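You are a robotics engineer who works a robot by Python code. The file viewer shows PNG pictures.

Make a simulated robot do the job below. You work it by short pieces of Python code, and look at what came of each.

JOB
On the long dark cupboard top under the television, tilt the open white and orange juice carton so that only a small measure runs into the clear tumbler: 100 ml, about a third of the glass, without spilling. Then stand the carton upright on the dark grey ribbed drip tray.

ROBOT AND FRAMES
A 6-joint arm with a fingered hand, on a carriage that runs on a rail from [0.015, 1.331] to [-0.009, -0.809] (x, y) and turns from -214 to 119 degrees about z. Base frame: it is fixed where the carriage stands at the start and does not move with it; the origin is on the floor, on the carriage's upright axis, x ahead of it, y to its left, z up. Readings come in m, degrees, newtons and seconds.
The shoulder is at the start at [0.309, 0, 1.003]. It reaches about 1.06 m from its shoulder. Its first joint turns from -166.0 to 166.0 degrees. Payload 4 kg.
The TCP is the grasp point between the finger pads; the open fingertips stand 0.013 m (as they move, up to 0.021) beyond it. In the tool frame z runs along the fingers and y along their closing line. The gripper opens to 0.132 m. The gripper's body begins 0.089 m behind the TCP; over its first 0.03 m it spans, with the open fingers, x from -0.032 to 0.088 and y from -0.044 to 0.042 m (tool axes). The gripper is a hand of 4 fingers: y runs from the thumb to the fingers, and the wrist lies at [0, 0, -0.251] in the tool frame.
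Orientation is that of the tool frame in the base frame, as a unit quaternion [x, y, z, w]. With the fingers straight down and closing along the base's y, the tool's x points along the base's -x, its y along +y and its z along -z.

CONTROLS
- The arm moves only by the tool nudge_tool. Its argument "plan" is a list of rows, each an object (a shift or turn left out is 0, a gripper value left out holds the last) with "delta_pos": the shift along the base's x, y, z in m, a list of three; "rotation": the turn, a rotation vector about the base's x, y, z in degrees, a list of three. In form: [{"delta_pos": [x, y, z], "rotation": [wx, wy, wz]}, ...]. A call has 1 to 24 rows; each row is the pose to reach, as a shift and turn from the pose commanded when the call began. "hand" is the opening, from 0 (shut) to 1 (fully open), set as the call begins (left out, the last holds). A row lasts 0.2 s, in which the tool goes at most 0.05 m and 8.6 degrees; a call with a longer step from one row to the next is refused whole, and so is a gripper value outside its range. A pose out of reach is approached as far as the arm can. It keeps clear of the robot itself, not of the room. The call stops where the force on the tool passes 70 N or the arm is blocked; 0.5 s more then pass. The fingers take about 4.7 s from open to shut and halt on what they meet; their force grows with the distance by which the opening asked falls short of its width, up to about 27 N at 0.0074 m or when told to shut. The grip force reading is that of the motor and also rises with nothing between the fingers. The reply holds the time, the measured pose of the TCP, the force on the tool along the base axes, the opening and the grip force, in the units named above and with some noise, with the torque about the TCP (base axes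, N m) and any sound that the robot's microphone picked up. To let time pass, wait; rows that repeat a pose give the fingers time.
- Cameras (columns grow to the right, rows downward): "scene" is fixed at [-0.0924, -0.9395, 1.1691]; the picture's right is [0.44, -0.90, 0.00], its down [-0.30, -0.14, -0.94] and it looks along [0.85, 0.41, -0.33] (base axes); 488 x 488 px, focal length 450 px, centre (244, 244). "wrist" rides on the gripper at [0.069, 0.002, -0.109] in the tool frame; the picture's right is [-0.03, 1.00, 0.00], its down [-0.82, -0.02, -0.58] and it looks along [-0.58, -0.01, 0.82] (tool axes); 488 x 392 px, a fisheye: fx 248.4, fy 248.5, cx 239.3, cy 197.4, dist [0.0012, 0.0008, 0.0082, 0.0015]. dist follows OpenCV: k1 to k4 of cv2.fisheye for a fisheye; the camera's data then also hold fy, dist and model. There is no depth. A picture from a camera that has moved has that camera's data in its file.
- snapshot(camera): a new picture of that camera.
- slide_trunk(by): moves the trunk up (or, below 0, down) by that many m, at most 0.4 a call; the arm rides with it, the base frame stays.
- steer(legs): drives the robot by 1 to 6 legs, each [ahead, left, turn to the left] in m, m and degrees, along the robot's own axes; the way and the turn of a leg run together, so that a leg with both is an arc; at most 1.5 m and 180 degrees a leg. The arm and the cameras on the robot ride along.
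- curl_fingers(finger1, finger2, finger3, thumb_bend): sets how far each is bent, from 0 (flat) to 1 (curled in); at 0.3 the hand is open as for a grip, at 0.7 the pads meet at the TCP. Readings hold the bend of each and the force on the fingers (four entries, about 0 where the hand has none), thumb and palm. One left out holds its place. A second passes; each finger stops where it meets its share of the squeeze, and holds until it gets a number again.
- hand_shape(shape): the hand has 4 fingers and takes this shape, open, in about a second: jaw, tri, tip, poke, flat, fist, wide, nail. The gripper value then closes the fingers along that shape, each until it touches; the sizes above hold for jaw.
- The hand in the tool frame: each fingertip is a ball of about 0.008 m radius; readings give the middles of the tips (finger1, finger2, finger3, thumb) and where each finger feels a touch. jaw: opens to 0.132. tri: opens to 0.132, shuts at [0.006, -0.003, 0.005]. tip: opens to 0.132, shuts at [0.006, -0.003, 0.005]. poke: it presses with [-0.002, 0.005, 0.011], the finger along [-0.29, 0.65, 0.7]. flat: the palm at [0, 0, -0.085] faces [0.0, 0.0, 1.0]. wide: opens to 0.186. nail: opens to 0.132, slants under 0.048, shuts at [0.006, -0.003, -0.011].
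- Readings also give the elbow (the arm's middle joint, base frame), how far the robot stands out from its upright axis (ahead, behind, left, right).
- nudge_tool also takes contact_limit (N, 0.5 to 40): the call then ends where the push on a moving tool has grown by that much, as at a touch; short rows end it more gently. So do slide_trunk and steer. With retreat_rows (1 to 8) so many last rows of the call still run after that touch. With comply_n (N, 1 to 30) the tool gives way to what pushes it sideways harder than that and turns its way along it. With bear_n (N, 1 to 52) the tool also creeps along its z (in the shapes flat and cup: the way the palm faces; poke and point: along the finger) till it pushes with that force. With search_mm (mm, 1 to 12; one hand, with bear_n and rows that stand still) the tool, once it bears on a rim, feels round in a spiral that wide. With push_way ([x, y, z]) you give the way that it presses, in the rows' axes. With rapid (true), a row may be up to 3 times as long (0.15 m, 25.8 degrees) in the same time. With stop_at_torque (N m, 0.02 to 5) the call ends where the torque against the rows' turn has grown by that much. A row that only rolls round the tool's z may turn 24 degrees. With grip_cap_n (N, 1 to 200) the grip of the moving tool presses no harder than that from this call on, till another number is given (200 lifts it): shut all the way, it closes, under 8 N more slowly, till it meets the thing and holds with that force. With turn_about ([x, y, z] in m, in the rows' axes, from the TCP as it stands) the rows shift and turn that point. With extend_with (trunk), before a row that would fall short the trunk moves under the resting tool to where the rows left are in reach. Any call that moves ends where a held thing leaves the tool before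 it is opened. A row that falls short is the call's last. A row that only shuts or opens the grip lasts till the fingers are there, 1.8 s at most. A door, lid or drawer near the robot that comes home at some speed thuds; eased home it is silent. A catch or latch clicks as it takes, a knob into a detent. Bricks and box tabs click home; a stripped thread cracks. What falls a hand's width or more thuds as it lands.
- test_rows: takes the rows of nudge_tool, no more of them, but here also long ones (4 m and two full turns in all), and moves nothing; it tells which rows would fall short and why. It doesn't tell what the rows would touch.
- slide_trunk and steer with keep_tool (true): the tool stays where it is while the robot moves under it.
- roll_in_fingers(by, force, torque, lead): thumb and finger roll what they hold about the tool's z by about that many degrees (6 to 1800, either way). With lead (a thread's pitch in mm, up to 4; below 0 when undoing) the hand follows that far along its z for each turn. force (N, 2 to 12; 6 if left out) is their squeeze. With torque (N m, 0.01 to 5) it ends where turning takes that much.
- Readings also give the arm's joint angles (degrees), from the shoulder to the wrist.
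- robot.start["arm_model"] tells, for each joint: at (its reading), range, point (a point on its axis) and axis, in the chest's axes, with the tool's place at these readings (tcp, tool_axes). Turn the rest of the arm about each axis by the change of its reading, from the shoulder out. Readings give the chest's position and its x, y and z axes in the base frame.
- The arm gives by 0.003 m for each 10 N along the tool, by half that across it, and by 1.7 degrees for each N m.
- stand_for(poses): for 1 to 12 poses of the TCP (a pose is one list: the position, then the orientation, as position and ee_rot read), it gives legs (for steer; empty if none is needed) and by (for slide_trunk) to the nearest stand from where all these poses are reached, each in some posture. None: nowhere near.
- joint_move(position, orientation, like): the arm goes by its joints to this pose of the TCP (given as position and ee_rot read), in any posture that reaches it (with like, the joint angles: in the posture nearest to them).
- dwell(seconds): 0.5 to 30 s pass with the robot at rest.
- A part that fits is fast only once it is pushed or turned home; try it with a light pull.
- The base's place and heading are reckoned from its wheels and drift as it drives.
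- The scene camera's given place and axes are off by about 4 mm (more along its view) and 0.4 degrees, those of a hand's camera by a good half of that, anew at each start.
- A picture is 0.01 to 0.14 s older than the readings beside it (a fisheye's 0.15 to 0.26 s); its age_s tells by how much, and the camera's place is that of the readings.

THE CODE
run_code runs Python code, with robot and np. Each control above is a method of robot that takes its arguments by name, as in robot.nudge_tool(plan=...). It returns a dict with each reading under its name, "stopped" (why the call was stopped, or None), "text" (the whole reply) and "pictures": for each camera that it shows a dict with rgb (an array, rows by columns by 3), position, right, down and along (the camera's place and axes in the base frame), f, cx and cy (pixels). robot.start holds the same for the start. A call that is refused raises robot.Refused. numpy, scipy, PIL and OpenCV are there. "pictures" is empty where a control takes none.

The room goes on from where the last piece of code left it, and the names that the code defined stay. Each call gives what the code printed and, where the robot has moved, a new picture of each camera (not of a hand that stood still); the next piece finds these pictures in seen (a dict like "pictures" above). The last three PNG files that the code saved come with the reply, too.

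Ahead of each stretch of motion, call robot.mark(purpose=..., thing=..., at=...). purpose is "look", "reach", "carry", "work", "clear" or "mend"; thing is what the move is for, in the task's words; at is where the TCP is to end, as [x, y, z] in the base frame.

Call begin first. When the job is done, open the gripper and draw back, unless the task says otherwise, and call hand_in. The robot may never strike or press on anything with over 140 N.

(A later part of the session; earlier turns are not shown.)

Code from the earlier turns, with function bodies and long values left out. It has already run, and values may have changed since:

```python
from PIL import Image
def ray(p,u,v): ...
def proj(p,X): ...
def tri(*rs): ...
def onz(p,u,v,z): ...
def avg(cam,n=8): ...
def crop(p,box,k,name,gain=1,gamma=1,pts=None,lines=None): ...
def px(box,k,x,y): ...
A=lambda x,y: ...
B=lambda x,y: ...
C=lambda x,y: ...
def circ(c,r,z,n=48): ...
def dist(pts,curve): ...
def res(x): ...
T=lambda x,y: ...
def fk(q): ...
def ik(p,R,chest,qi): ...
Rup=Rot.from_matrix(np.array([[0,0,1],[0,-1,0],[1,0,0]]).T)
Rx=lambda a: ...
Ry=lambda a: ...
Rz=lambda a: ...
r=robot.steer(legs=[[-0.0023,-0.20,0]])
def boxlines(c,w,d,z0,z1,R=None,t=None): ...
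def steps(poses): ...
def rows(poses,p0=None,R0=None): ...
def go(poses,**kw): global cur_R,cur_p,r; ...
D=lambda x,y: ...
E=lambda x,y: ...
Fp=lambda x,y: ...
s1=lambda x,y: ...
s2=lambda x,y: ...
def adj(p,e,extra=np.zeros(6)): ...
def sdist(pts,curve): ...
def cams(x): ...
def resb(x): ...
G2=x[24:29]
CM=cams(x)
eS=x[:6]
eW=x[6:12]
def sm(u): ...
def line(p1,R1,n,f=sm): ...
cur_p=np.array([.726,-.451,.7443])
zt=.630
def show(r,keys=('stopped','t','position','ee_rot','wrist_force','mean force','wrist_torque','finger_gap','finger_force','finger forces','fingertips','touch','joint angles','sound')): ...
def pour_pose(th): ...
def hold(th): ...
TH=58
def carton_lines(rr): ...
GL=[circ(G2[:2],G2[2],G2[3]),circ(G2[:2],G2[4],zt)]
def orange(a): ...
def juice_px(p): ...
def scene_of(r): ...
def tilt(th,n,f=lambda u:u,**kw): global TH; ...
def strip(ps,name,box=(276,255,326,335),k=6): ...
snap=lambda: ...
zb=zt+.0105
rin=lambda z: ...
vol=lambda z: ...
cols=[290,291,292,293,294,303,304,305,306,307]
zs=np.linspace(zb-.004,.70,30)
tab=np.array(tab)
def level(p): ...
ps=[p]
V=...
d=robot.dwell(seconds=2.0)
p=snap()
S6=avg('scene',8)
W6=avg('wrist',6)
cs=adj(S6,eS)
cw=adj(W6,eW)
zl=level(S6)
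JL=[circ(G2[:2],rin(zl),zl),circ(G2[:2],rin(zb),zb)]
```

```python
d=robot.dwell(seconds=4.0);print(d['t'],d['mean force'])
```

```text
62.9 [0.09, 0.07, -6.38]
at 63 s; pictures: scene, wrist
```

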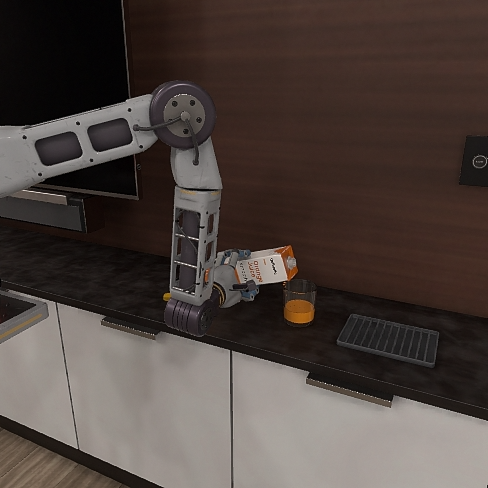

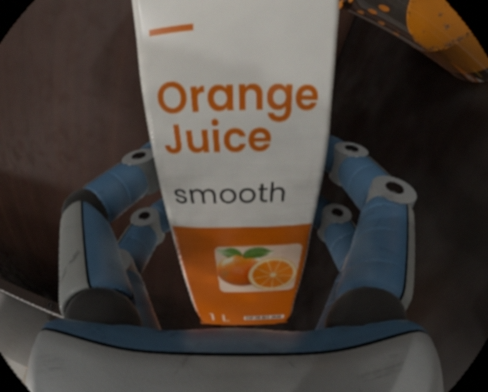

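```python
tc=np.array([onz(CM['S'],*q,.6405) for q in(T(400,485),T(992,622),T(1016,430),T(488,322))]);print(tc,tc.mean(0))
from scipy.interpolate import PchipInterpolator as PC
ty=tc.mean(0)[1];tx=tc.mean(0)[0]-.005
kn=[0,3,8,13,17,21,24,27,30]
Y=PC(kn,[cur_p[1],-.509,-.516,-.535,-.59,-.70,-.79,-.843,ty])
Z=PC(kn,[cur_p[2],.748,.795,.842,.858,.856,.828,.782,.757])
full=[]
for i in range(1,31):
    th=72*(1-sm(min(1,i/16)));full.append((np.array([cur_p[0]+(tx-cur_p[0])*i/30,Y(i),Z(i)]),Rx(th)*Rup))
pts=np.array([[a,b,0] for a in np.linspace(-.099,.121,45) for b in(-.034,0,.036)]+[[a,b,0] for a in(-.035,0,.035) for b in(-.08,.08)])
for p,R in full:
    X=R.apply(pts)+p;dd=np.hypot(np.maximum(np.abs(X[:,1]+.646)-.04,0),np.maximum(X[:,2]-.721,0)).min()
    print(p,round(dd,3),round(X[:,2].min(),3))
print(steps(full).max(0))
print(robot.test_rows(plan=rows(full[1::2]+[(np.array([tx,ty,.735]),Rup),(np.array([.70,ty,.77]),Rup)]))['text'])
```

```text
[[ 0.7628 -0.7552  0.6405]
 [ 0.7632 -0.9541  0.6405]
 [ 0.899  -0.9539  0.6405]
 [ 0.8987 -0.7562  0.6405]] [ 0.8309 -0.8549  0.6405]
[ 0.826  -0.5075  0.7401] 0.014 0.653
[ 0.826  -0.5082  0.7436] 0.02 0.656
[ 0.826 -0.509  0.748] 0.029 0.661
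[ 0.826  -0.5099  0.7544] 0.026 0.667
[ 0.826  -0.5111  0.7634] 0.021 0.677
[ 0.826  -0.5125  0.7739] 0.021 0.682
[ 0.826  -0.5141  0.7848] 0.034 0.688
[ 0.826 -0.516  0.795] 0.037 0.694
[ 0.826  -0.5183  0.805 ] 0.038 0.701
[ 0.826  -0.5212  0.8157] 0.04 0.71
[ 0.826  -0.5249  0.826 ] 0.051 0.721
[ 0.826  -0.5295  0.8351] 0.061 0.731
[ 0.826 -0.535  0.842] 0.05 0.739
[ 0.826  -0.5436  0.8476] 0.041 0.747
[ 0.826  -0.5564  0.8528] 0.036 0.753
[ 0.826  -0.5722  0.8565] 0.037 0.758
[ 0.826 -0.59   0.858] 0.038 0.759
[ 0.826  -0.6121  0.8579] 0.038 0.759
[ 0.826  -0.6398  0.8575] 0.037 0.758
[ 0.826  -0.6701  0.8569] 0.037 0.758
[ 0.826 -0.7    0.856] 0.036 0.757
[ 0.826  -0.7312  0.8509] 0.033 0.752
[ 0.826  -0.7632  0.8402] 0.048 0.741
[ 0.826 -0.79   0.828] 0.07 0.729
[ 0.826  -0.8122  0.8133] 0.074 0.714
[ 0.826  -0.8313  0.7961] 0.077 0.697
[ 0.826 -0.843  0.782] 0.081 0.683
[ 0.8259 -0.8489  0.7718] 0.084 0.673
[ 0.8259 -0.8532  0.7632] 0.088 0.664
[ 0.8259 -0.8549  0.757 ] 0.089 0.658
[0.0337 6.7148]
every row is in reach
fingertips at the last pose, as now bent (base frame): [[0.704, -0.896, 0.789], [0.704, -0.896, 0.753], [0.704, -0.819, 0.753], [0.704, -0.819, 0.789]]
at 63 s; pictures: scene, wrist
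```

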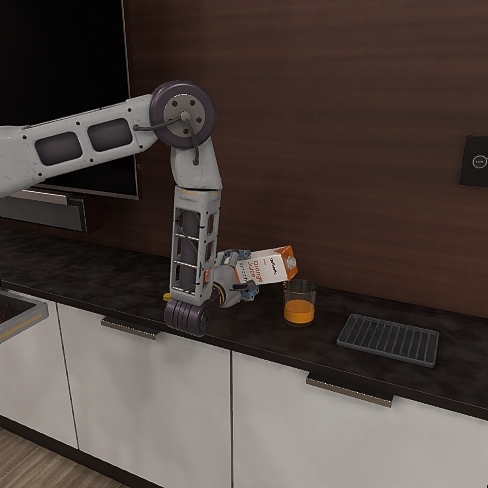

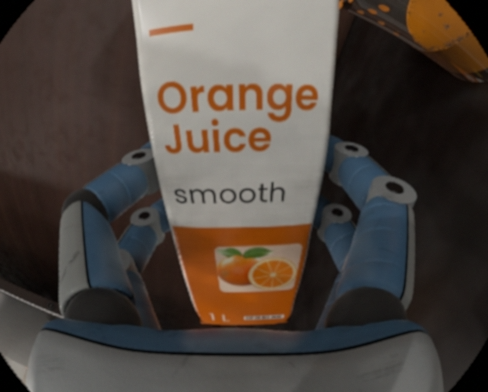

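```python
path=[]
for i in np.linspace(0,30,25)[1:]:
    th=72*(1-sm(min(1,i/16.5)));path.append((np.array([cur_p[0]+(tx-cur_p[0])*i/30,Y(i),Z(i)]),Rx(th)*Rup))
print(steps(path).max(0))
robot.mark(purpose='carry',thing='juice carton',at=[float(tx),float(ty),.739])
go(path);show(r)
S7=avg('scene',4);W7=avg('wrist',3);cs=adj(S7,eS);cw=adj(W7,eW)
TL=[np.concatenate([np.linspace(tc[i],tc[(i+1)%4],10) for i in range(4)])]
crop(cs,(260,220,470,390),5,'a.png',gamma=.7,lines=[proj(cs,L) for L in carton_lines(r)+TL])
crop(cw,(0,0,488,392),2,'b.png',gamma=.7,lines=[proj(cw,L) for L in carton_lines(r)+TL])
```

```text
[0.0412 8.1643]
stopped None
t 68.0
position [0.8254, -0.8548, 0.7598]
ee_rot [0.707, -0.001, 0.708, -0.001]
wrist_force [-0.2, -0.6, -6.6]
wrist_torque [0.01, 0.04, 0.02]
finger_gap 0.0589
finger_force 20.3
finger forces [19.4, 19.6, 19.0, 0.0, 20.0, 0.1]
fingertips [[0.0186, 0.0415, 0.0051], [-0.0176, 0.0411, 0.0059], [-0.0179, -0.036, 0.0052], [0.0183, -0.0356, 0.0048]]
touch [[0.0189, 0.036, 0.0049], [-0.0186, 0.0364, 0.0047], [-0.0185, -0.0307, 0.0049], [0.018, -0.031, 0.0049]]
joint angles [68.1, 84.4, 0.0, 52.3, 106.5, 75.1, -48.7]
at 68 s; pictures: scene, wrist, a.png, b.png
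```

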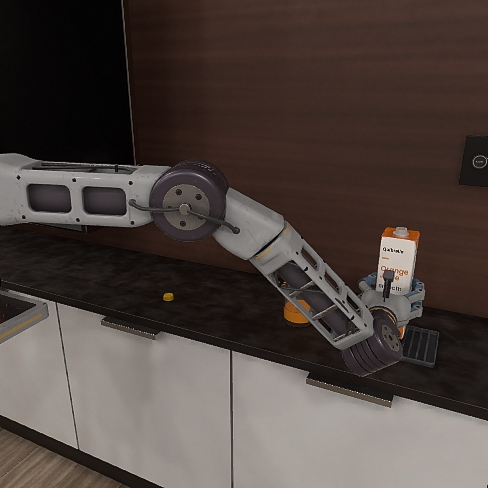

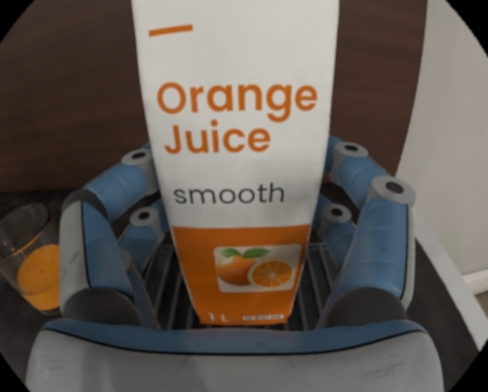

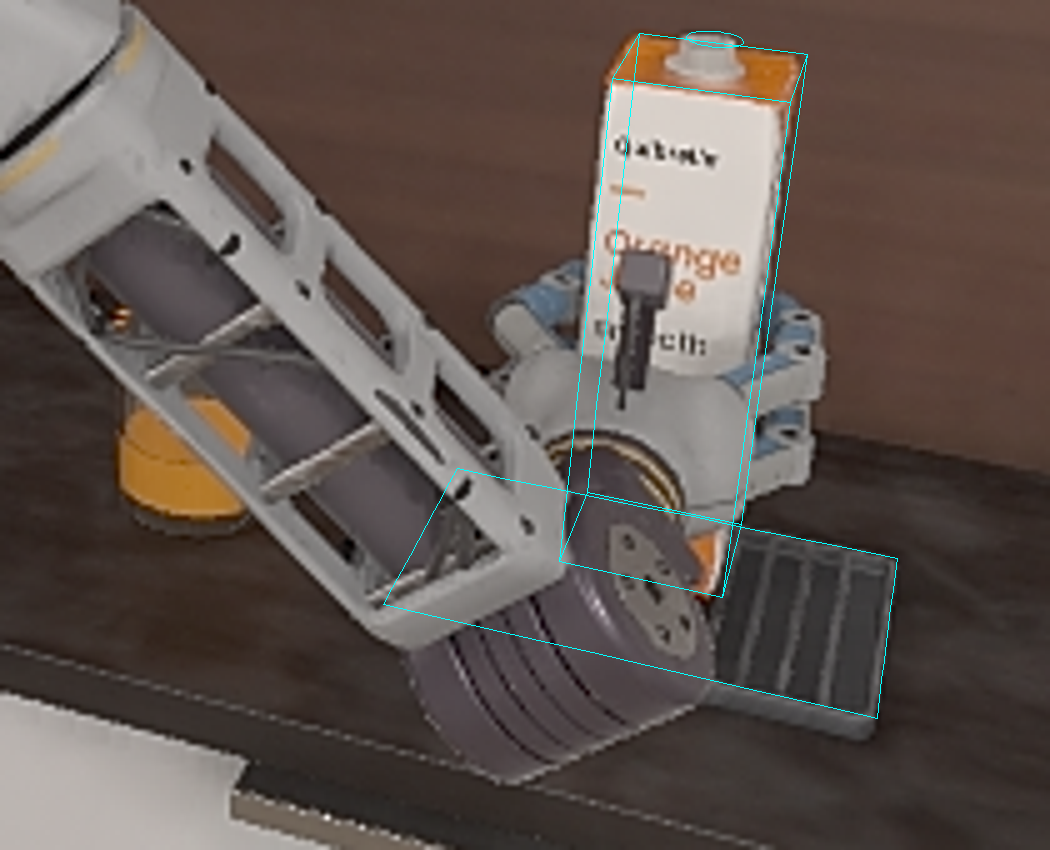

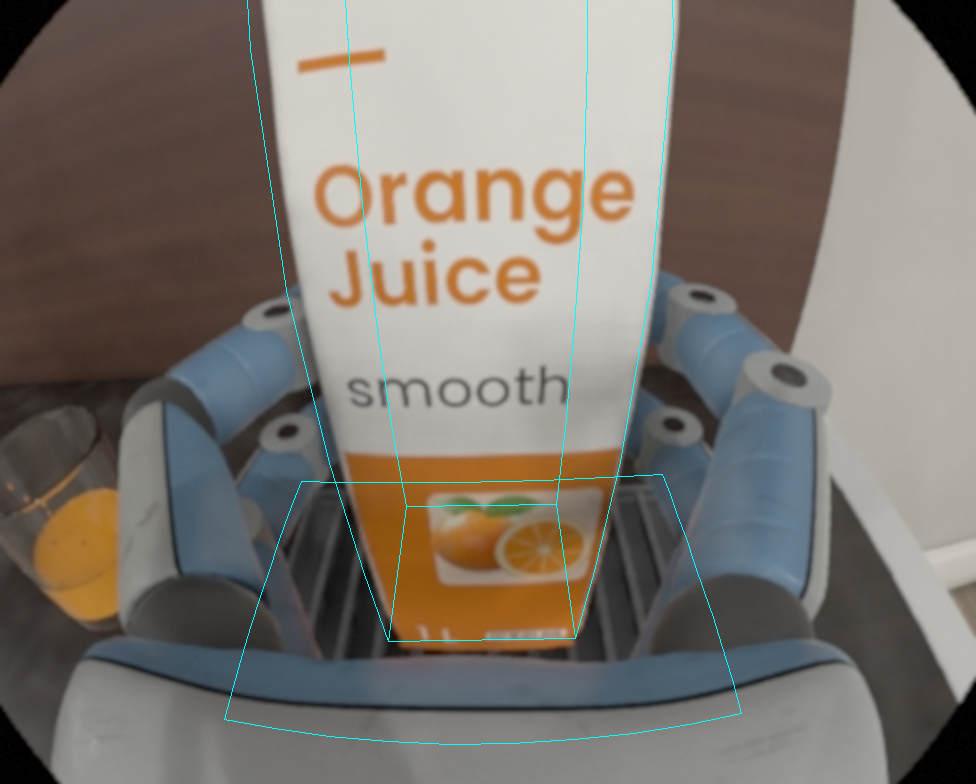

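```python
robot.mark(purpose='carry',thing='juice carton',at=[float(tx),float(ty),.738])
go([(np.array([tx,ty,z]),Rup) for z in(.753,.749,.745,.7425,.7405,.739,.7375,.736,.7345,.733,.7315)],contact_limit=4.5);show(r)
```

```text
stopped stopped in row 8: the force on the tool changed by as much as was asked; the commanded pose now lies on the row's line, as far along as the tool got
t 70.1
position [0.8263, -0.8554, 0.7405]
ee_rot [0.707, -0.001, 0.708, -0.001]
wrist_force [-0.2, -0.1, -4.4]
wrist_torque [-0.01, 0.04, -0.01]
finger_gap 0.0589
finger_force 20.3
finger forces [19.2, 19.5, 19.2, 0.0, 20.1, 0.0]
fingertips [[0.0186, 0.0415, 0.0051], [-0.0176, 0.0411, 0.0059], [-0.0179, -0.036, 0.0052], [0.0183, -0.0356, 0.0048]]
touch [[0.0179, 0.0355, 0.0044], [-0.0183, 0.0362, 0.0048], [-0.0179, -0.0313, 0.0051], [0.0186, -0.0312, 0.005]]
joint angles [68.0, 86.9, 0.0, 49.7, 106.6, 75.0, -48.7]
at 70 s; pictures: scene, wrist
```

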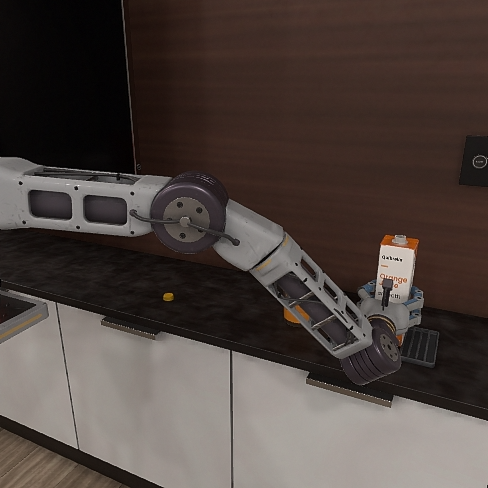

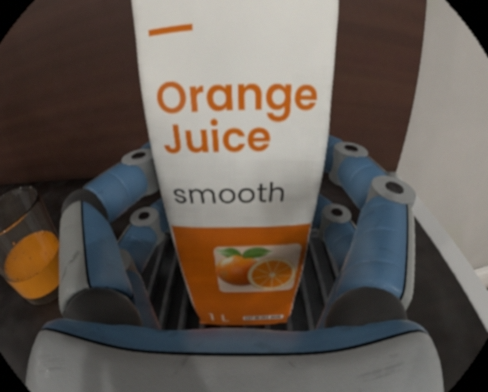

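```python
pd=cur_p+[0,0,-.0008]
end=np.array([.69,pd[1],.775])
robot.mark(purpose='clear',thing='juice carton',at=[float(v) for v in end])
go([(pd,Rup)]*6,hand=0.75);show(r)
if r['finger_gap']>.085 and max(r['finger forces'])<1:
    ps=[(np.array([pd[0]+(end[0]-pd[0])*sm(u),pd[1],pd[2]+(end[2]-pd[2])*sm(u)**2]),Rup) for u in np.linspace(0,1,9)[1:]]
    go(ps,hand=1.0);show(r)
```

```text
stopped None
t 71.8
position [0.8247, -0.8543, 0.7416]
ee_rot [0.707, 0.001, 0.707, 0.002]
wrist_force [0.5, -0.5, 0.3]
mean force [-0.06, -0.33, -0.02]
wrist_torque [0.01, -0.03, -0.01]
finger_gap 0.0996
finger_force 0.1
finger forces [0.1, 0.1, 0.1, 0.0, 0.0, 0.1]
fingertips [[0.0179, 0.0587, 0.0065], [-0.0177, 0.0588, 0.0059], [-0.0177, -0.0577, 0.0059], [0.0175, -0.0566, 0.0056]]
joint angles [68.0, 86.8, 0.0, 50.1, 106.6, 75.0, -49.4]
stopped None
t 74.4
position [0.6892, -0.855, 0.7772]
ee_rot [0.707, 0.001, 0.707, 0.003]
wrist_force [-0.2, -0.1, -0.6]
wrist_torque [0.01, 0.0, 0.0]
finger_gap 0.132
finger_force 0.0
finger forces [0.0, 0.0, 0.1, 0.1, 0.0, 0.1]
fingertips [[0.0175, 0.0737, 0.0065], [-0.0179, 0.0745, 0.0061], [-0.0181, -0.0737, 0.0057], [0.0179, -0.0739, 0.0056]]
joint angles [78.8, 77.0, 0.0, 67.4, 99.4, 83.4, -55.3]
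at 74 s; pictures: scene, wrist
```

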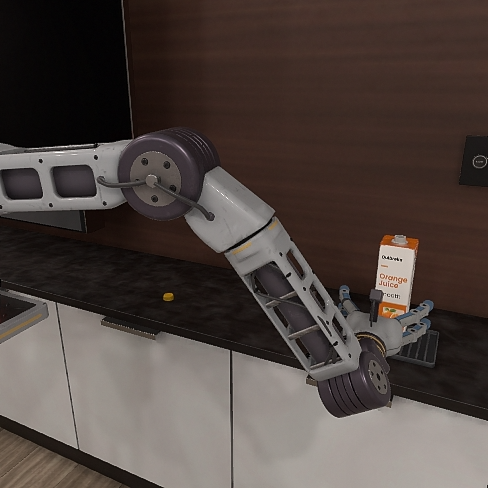

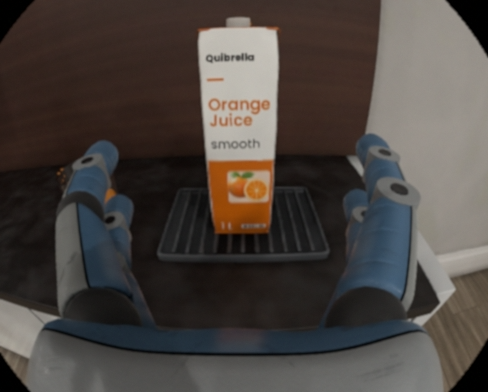

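```python
W8=avg('wrist',4);S8=avg('scene',4)
crop(W8,(0,100,360,330),3,'a.png',gamma=.6)
crop(S7,(130,250,400,390),4,'b.png',gamma=.6)
```

```text
at 74 s; pictures: a.png, b.png
```

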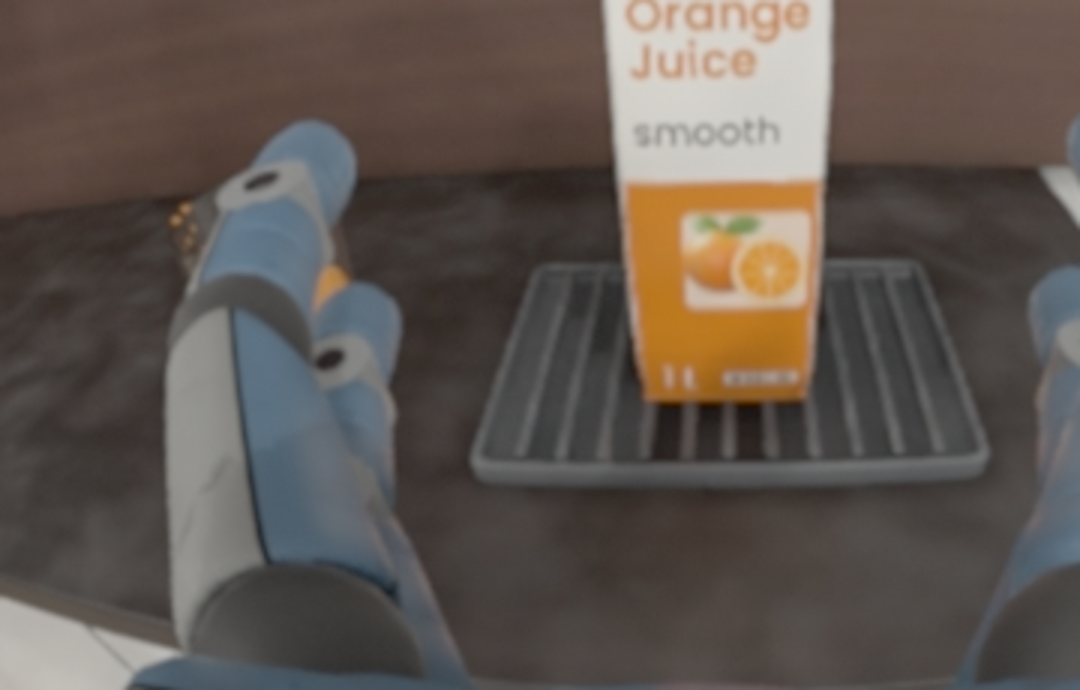

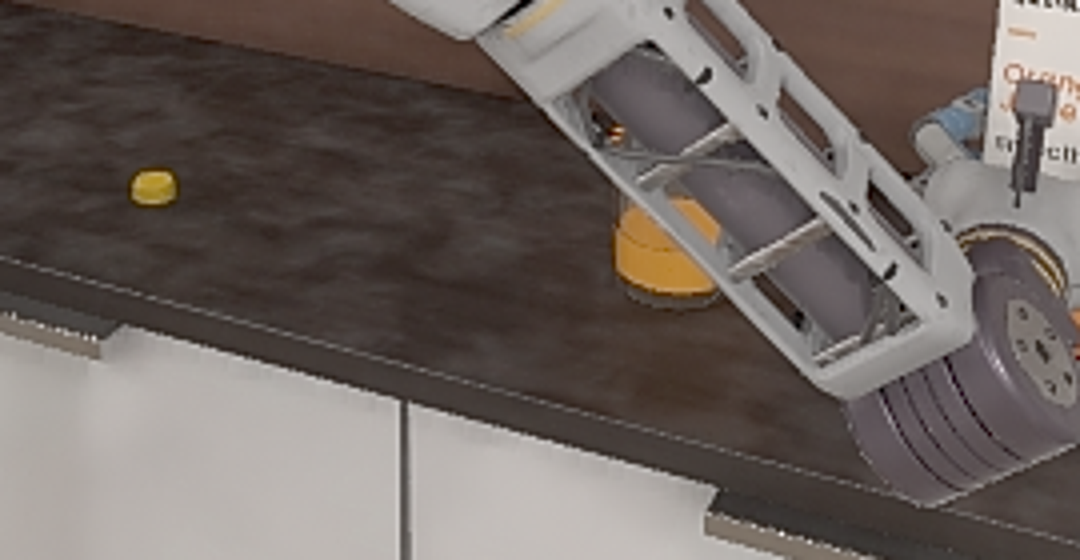

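Request:
hand_in()

```text
Handed in.
```

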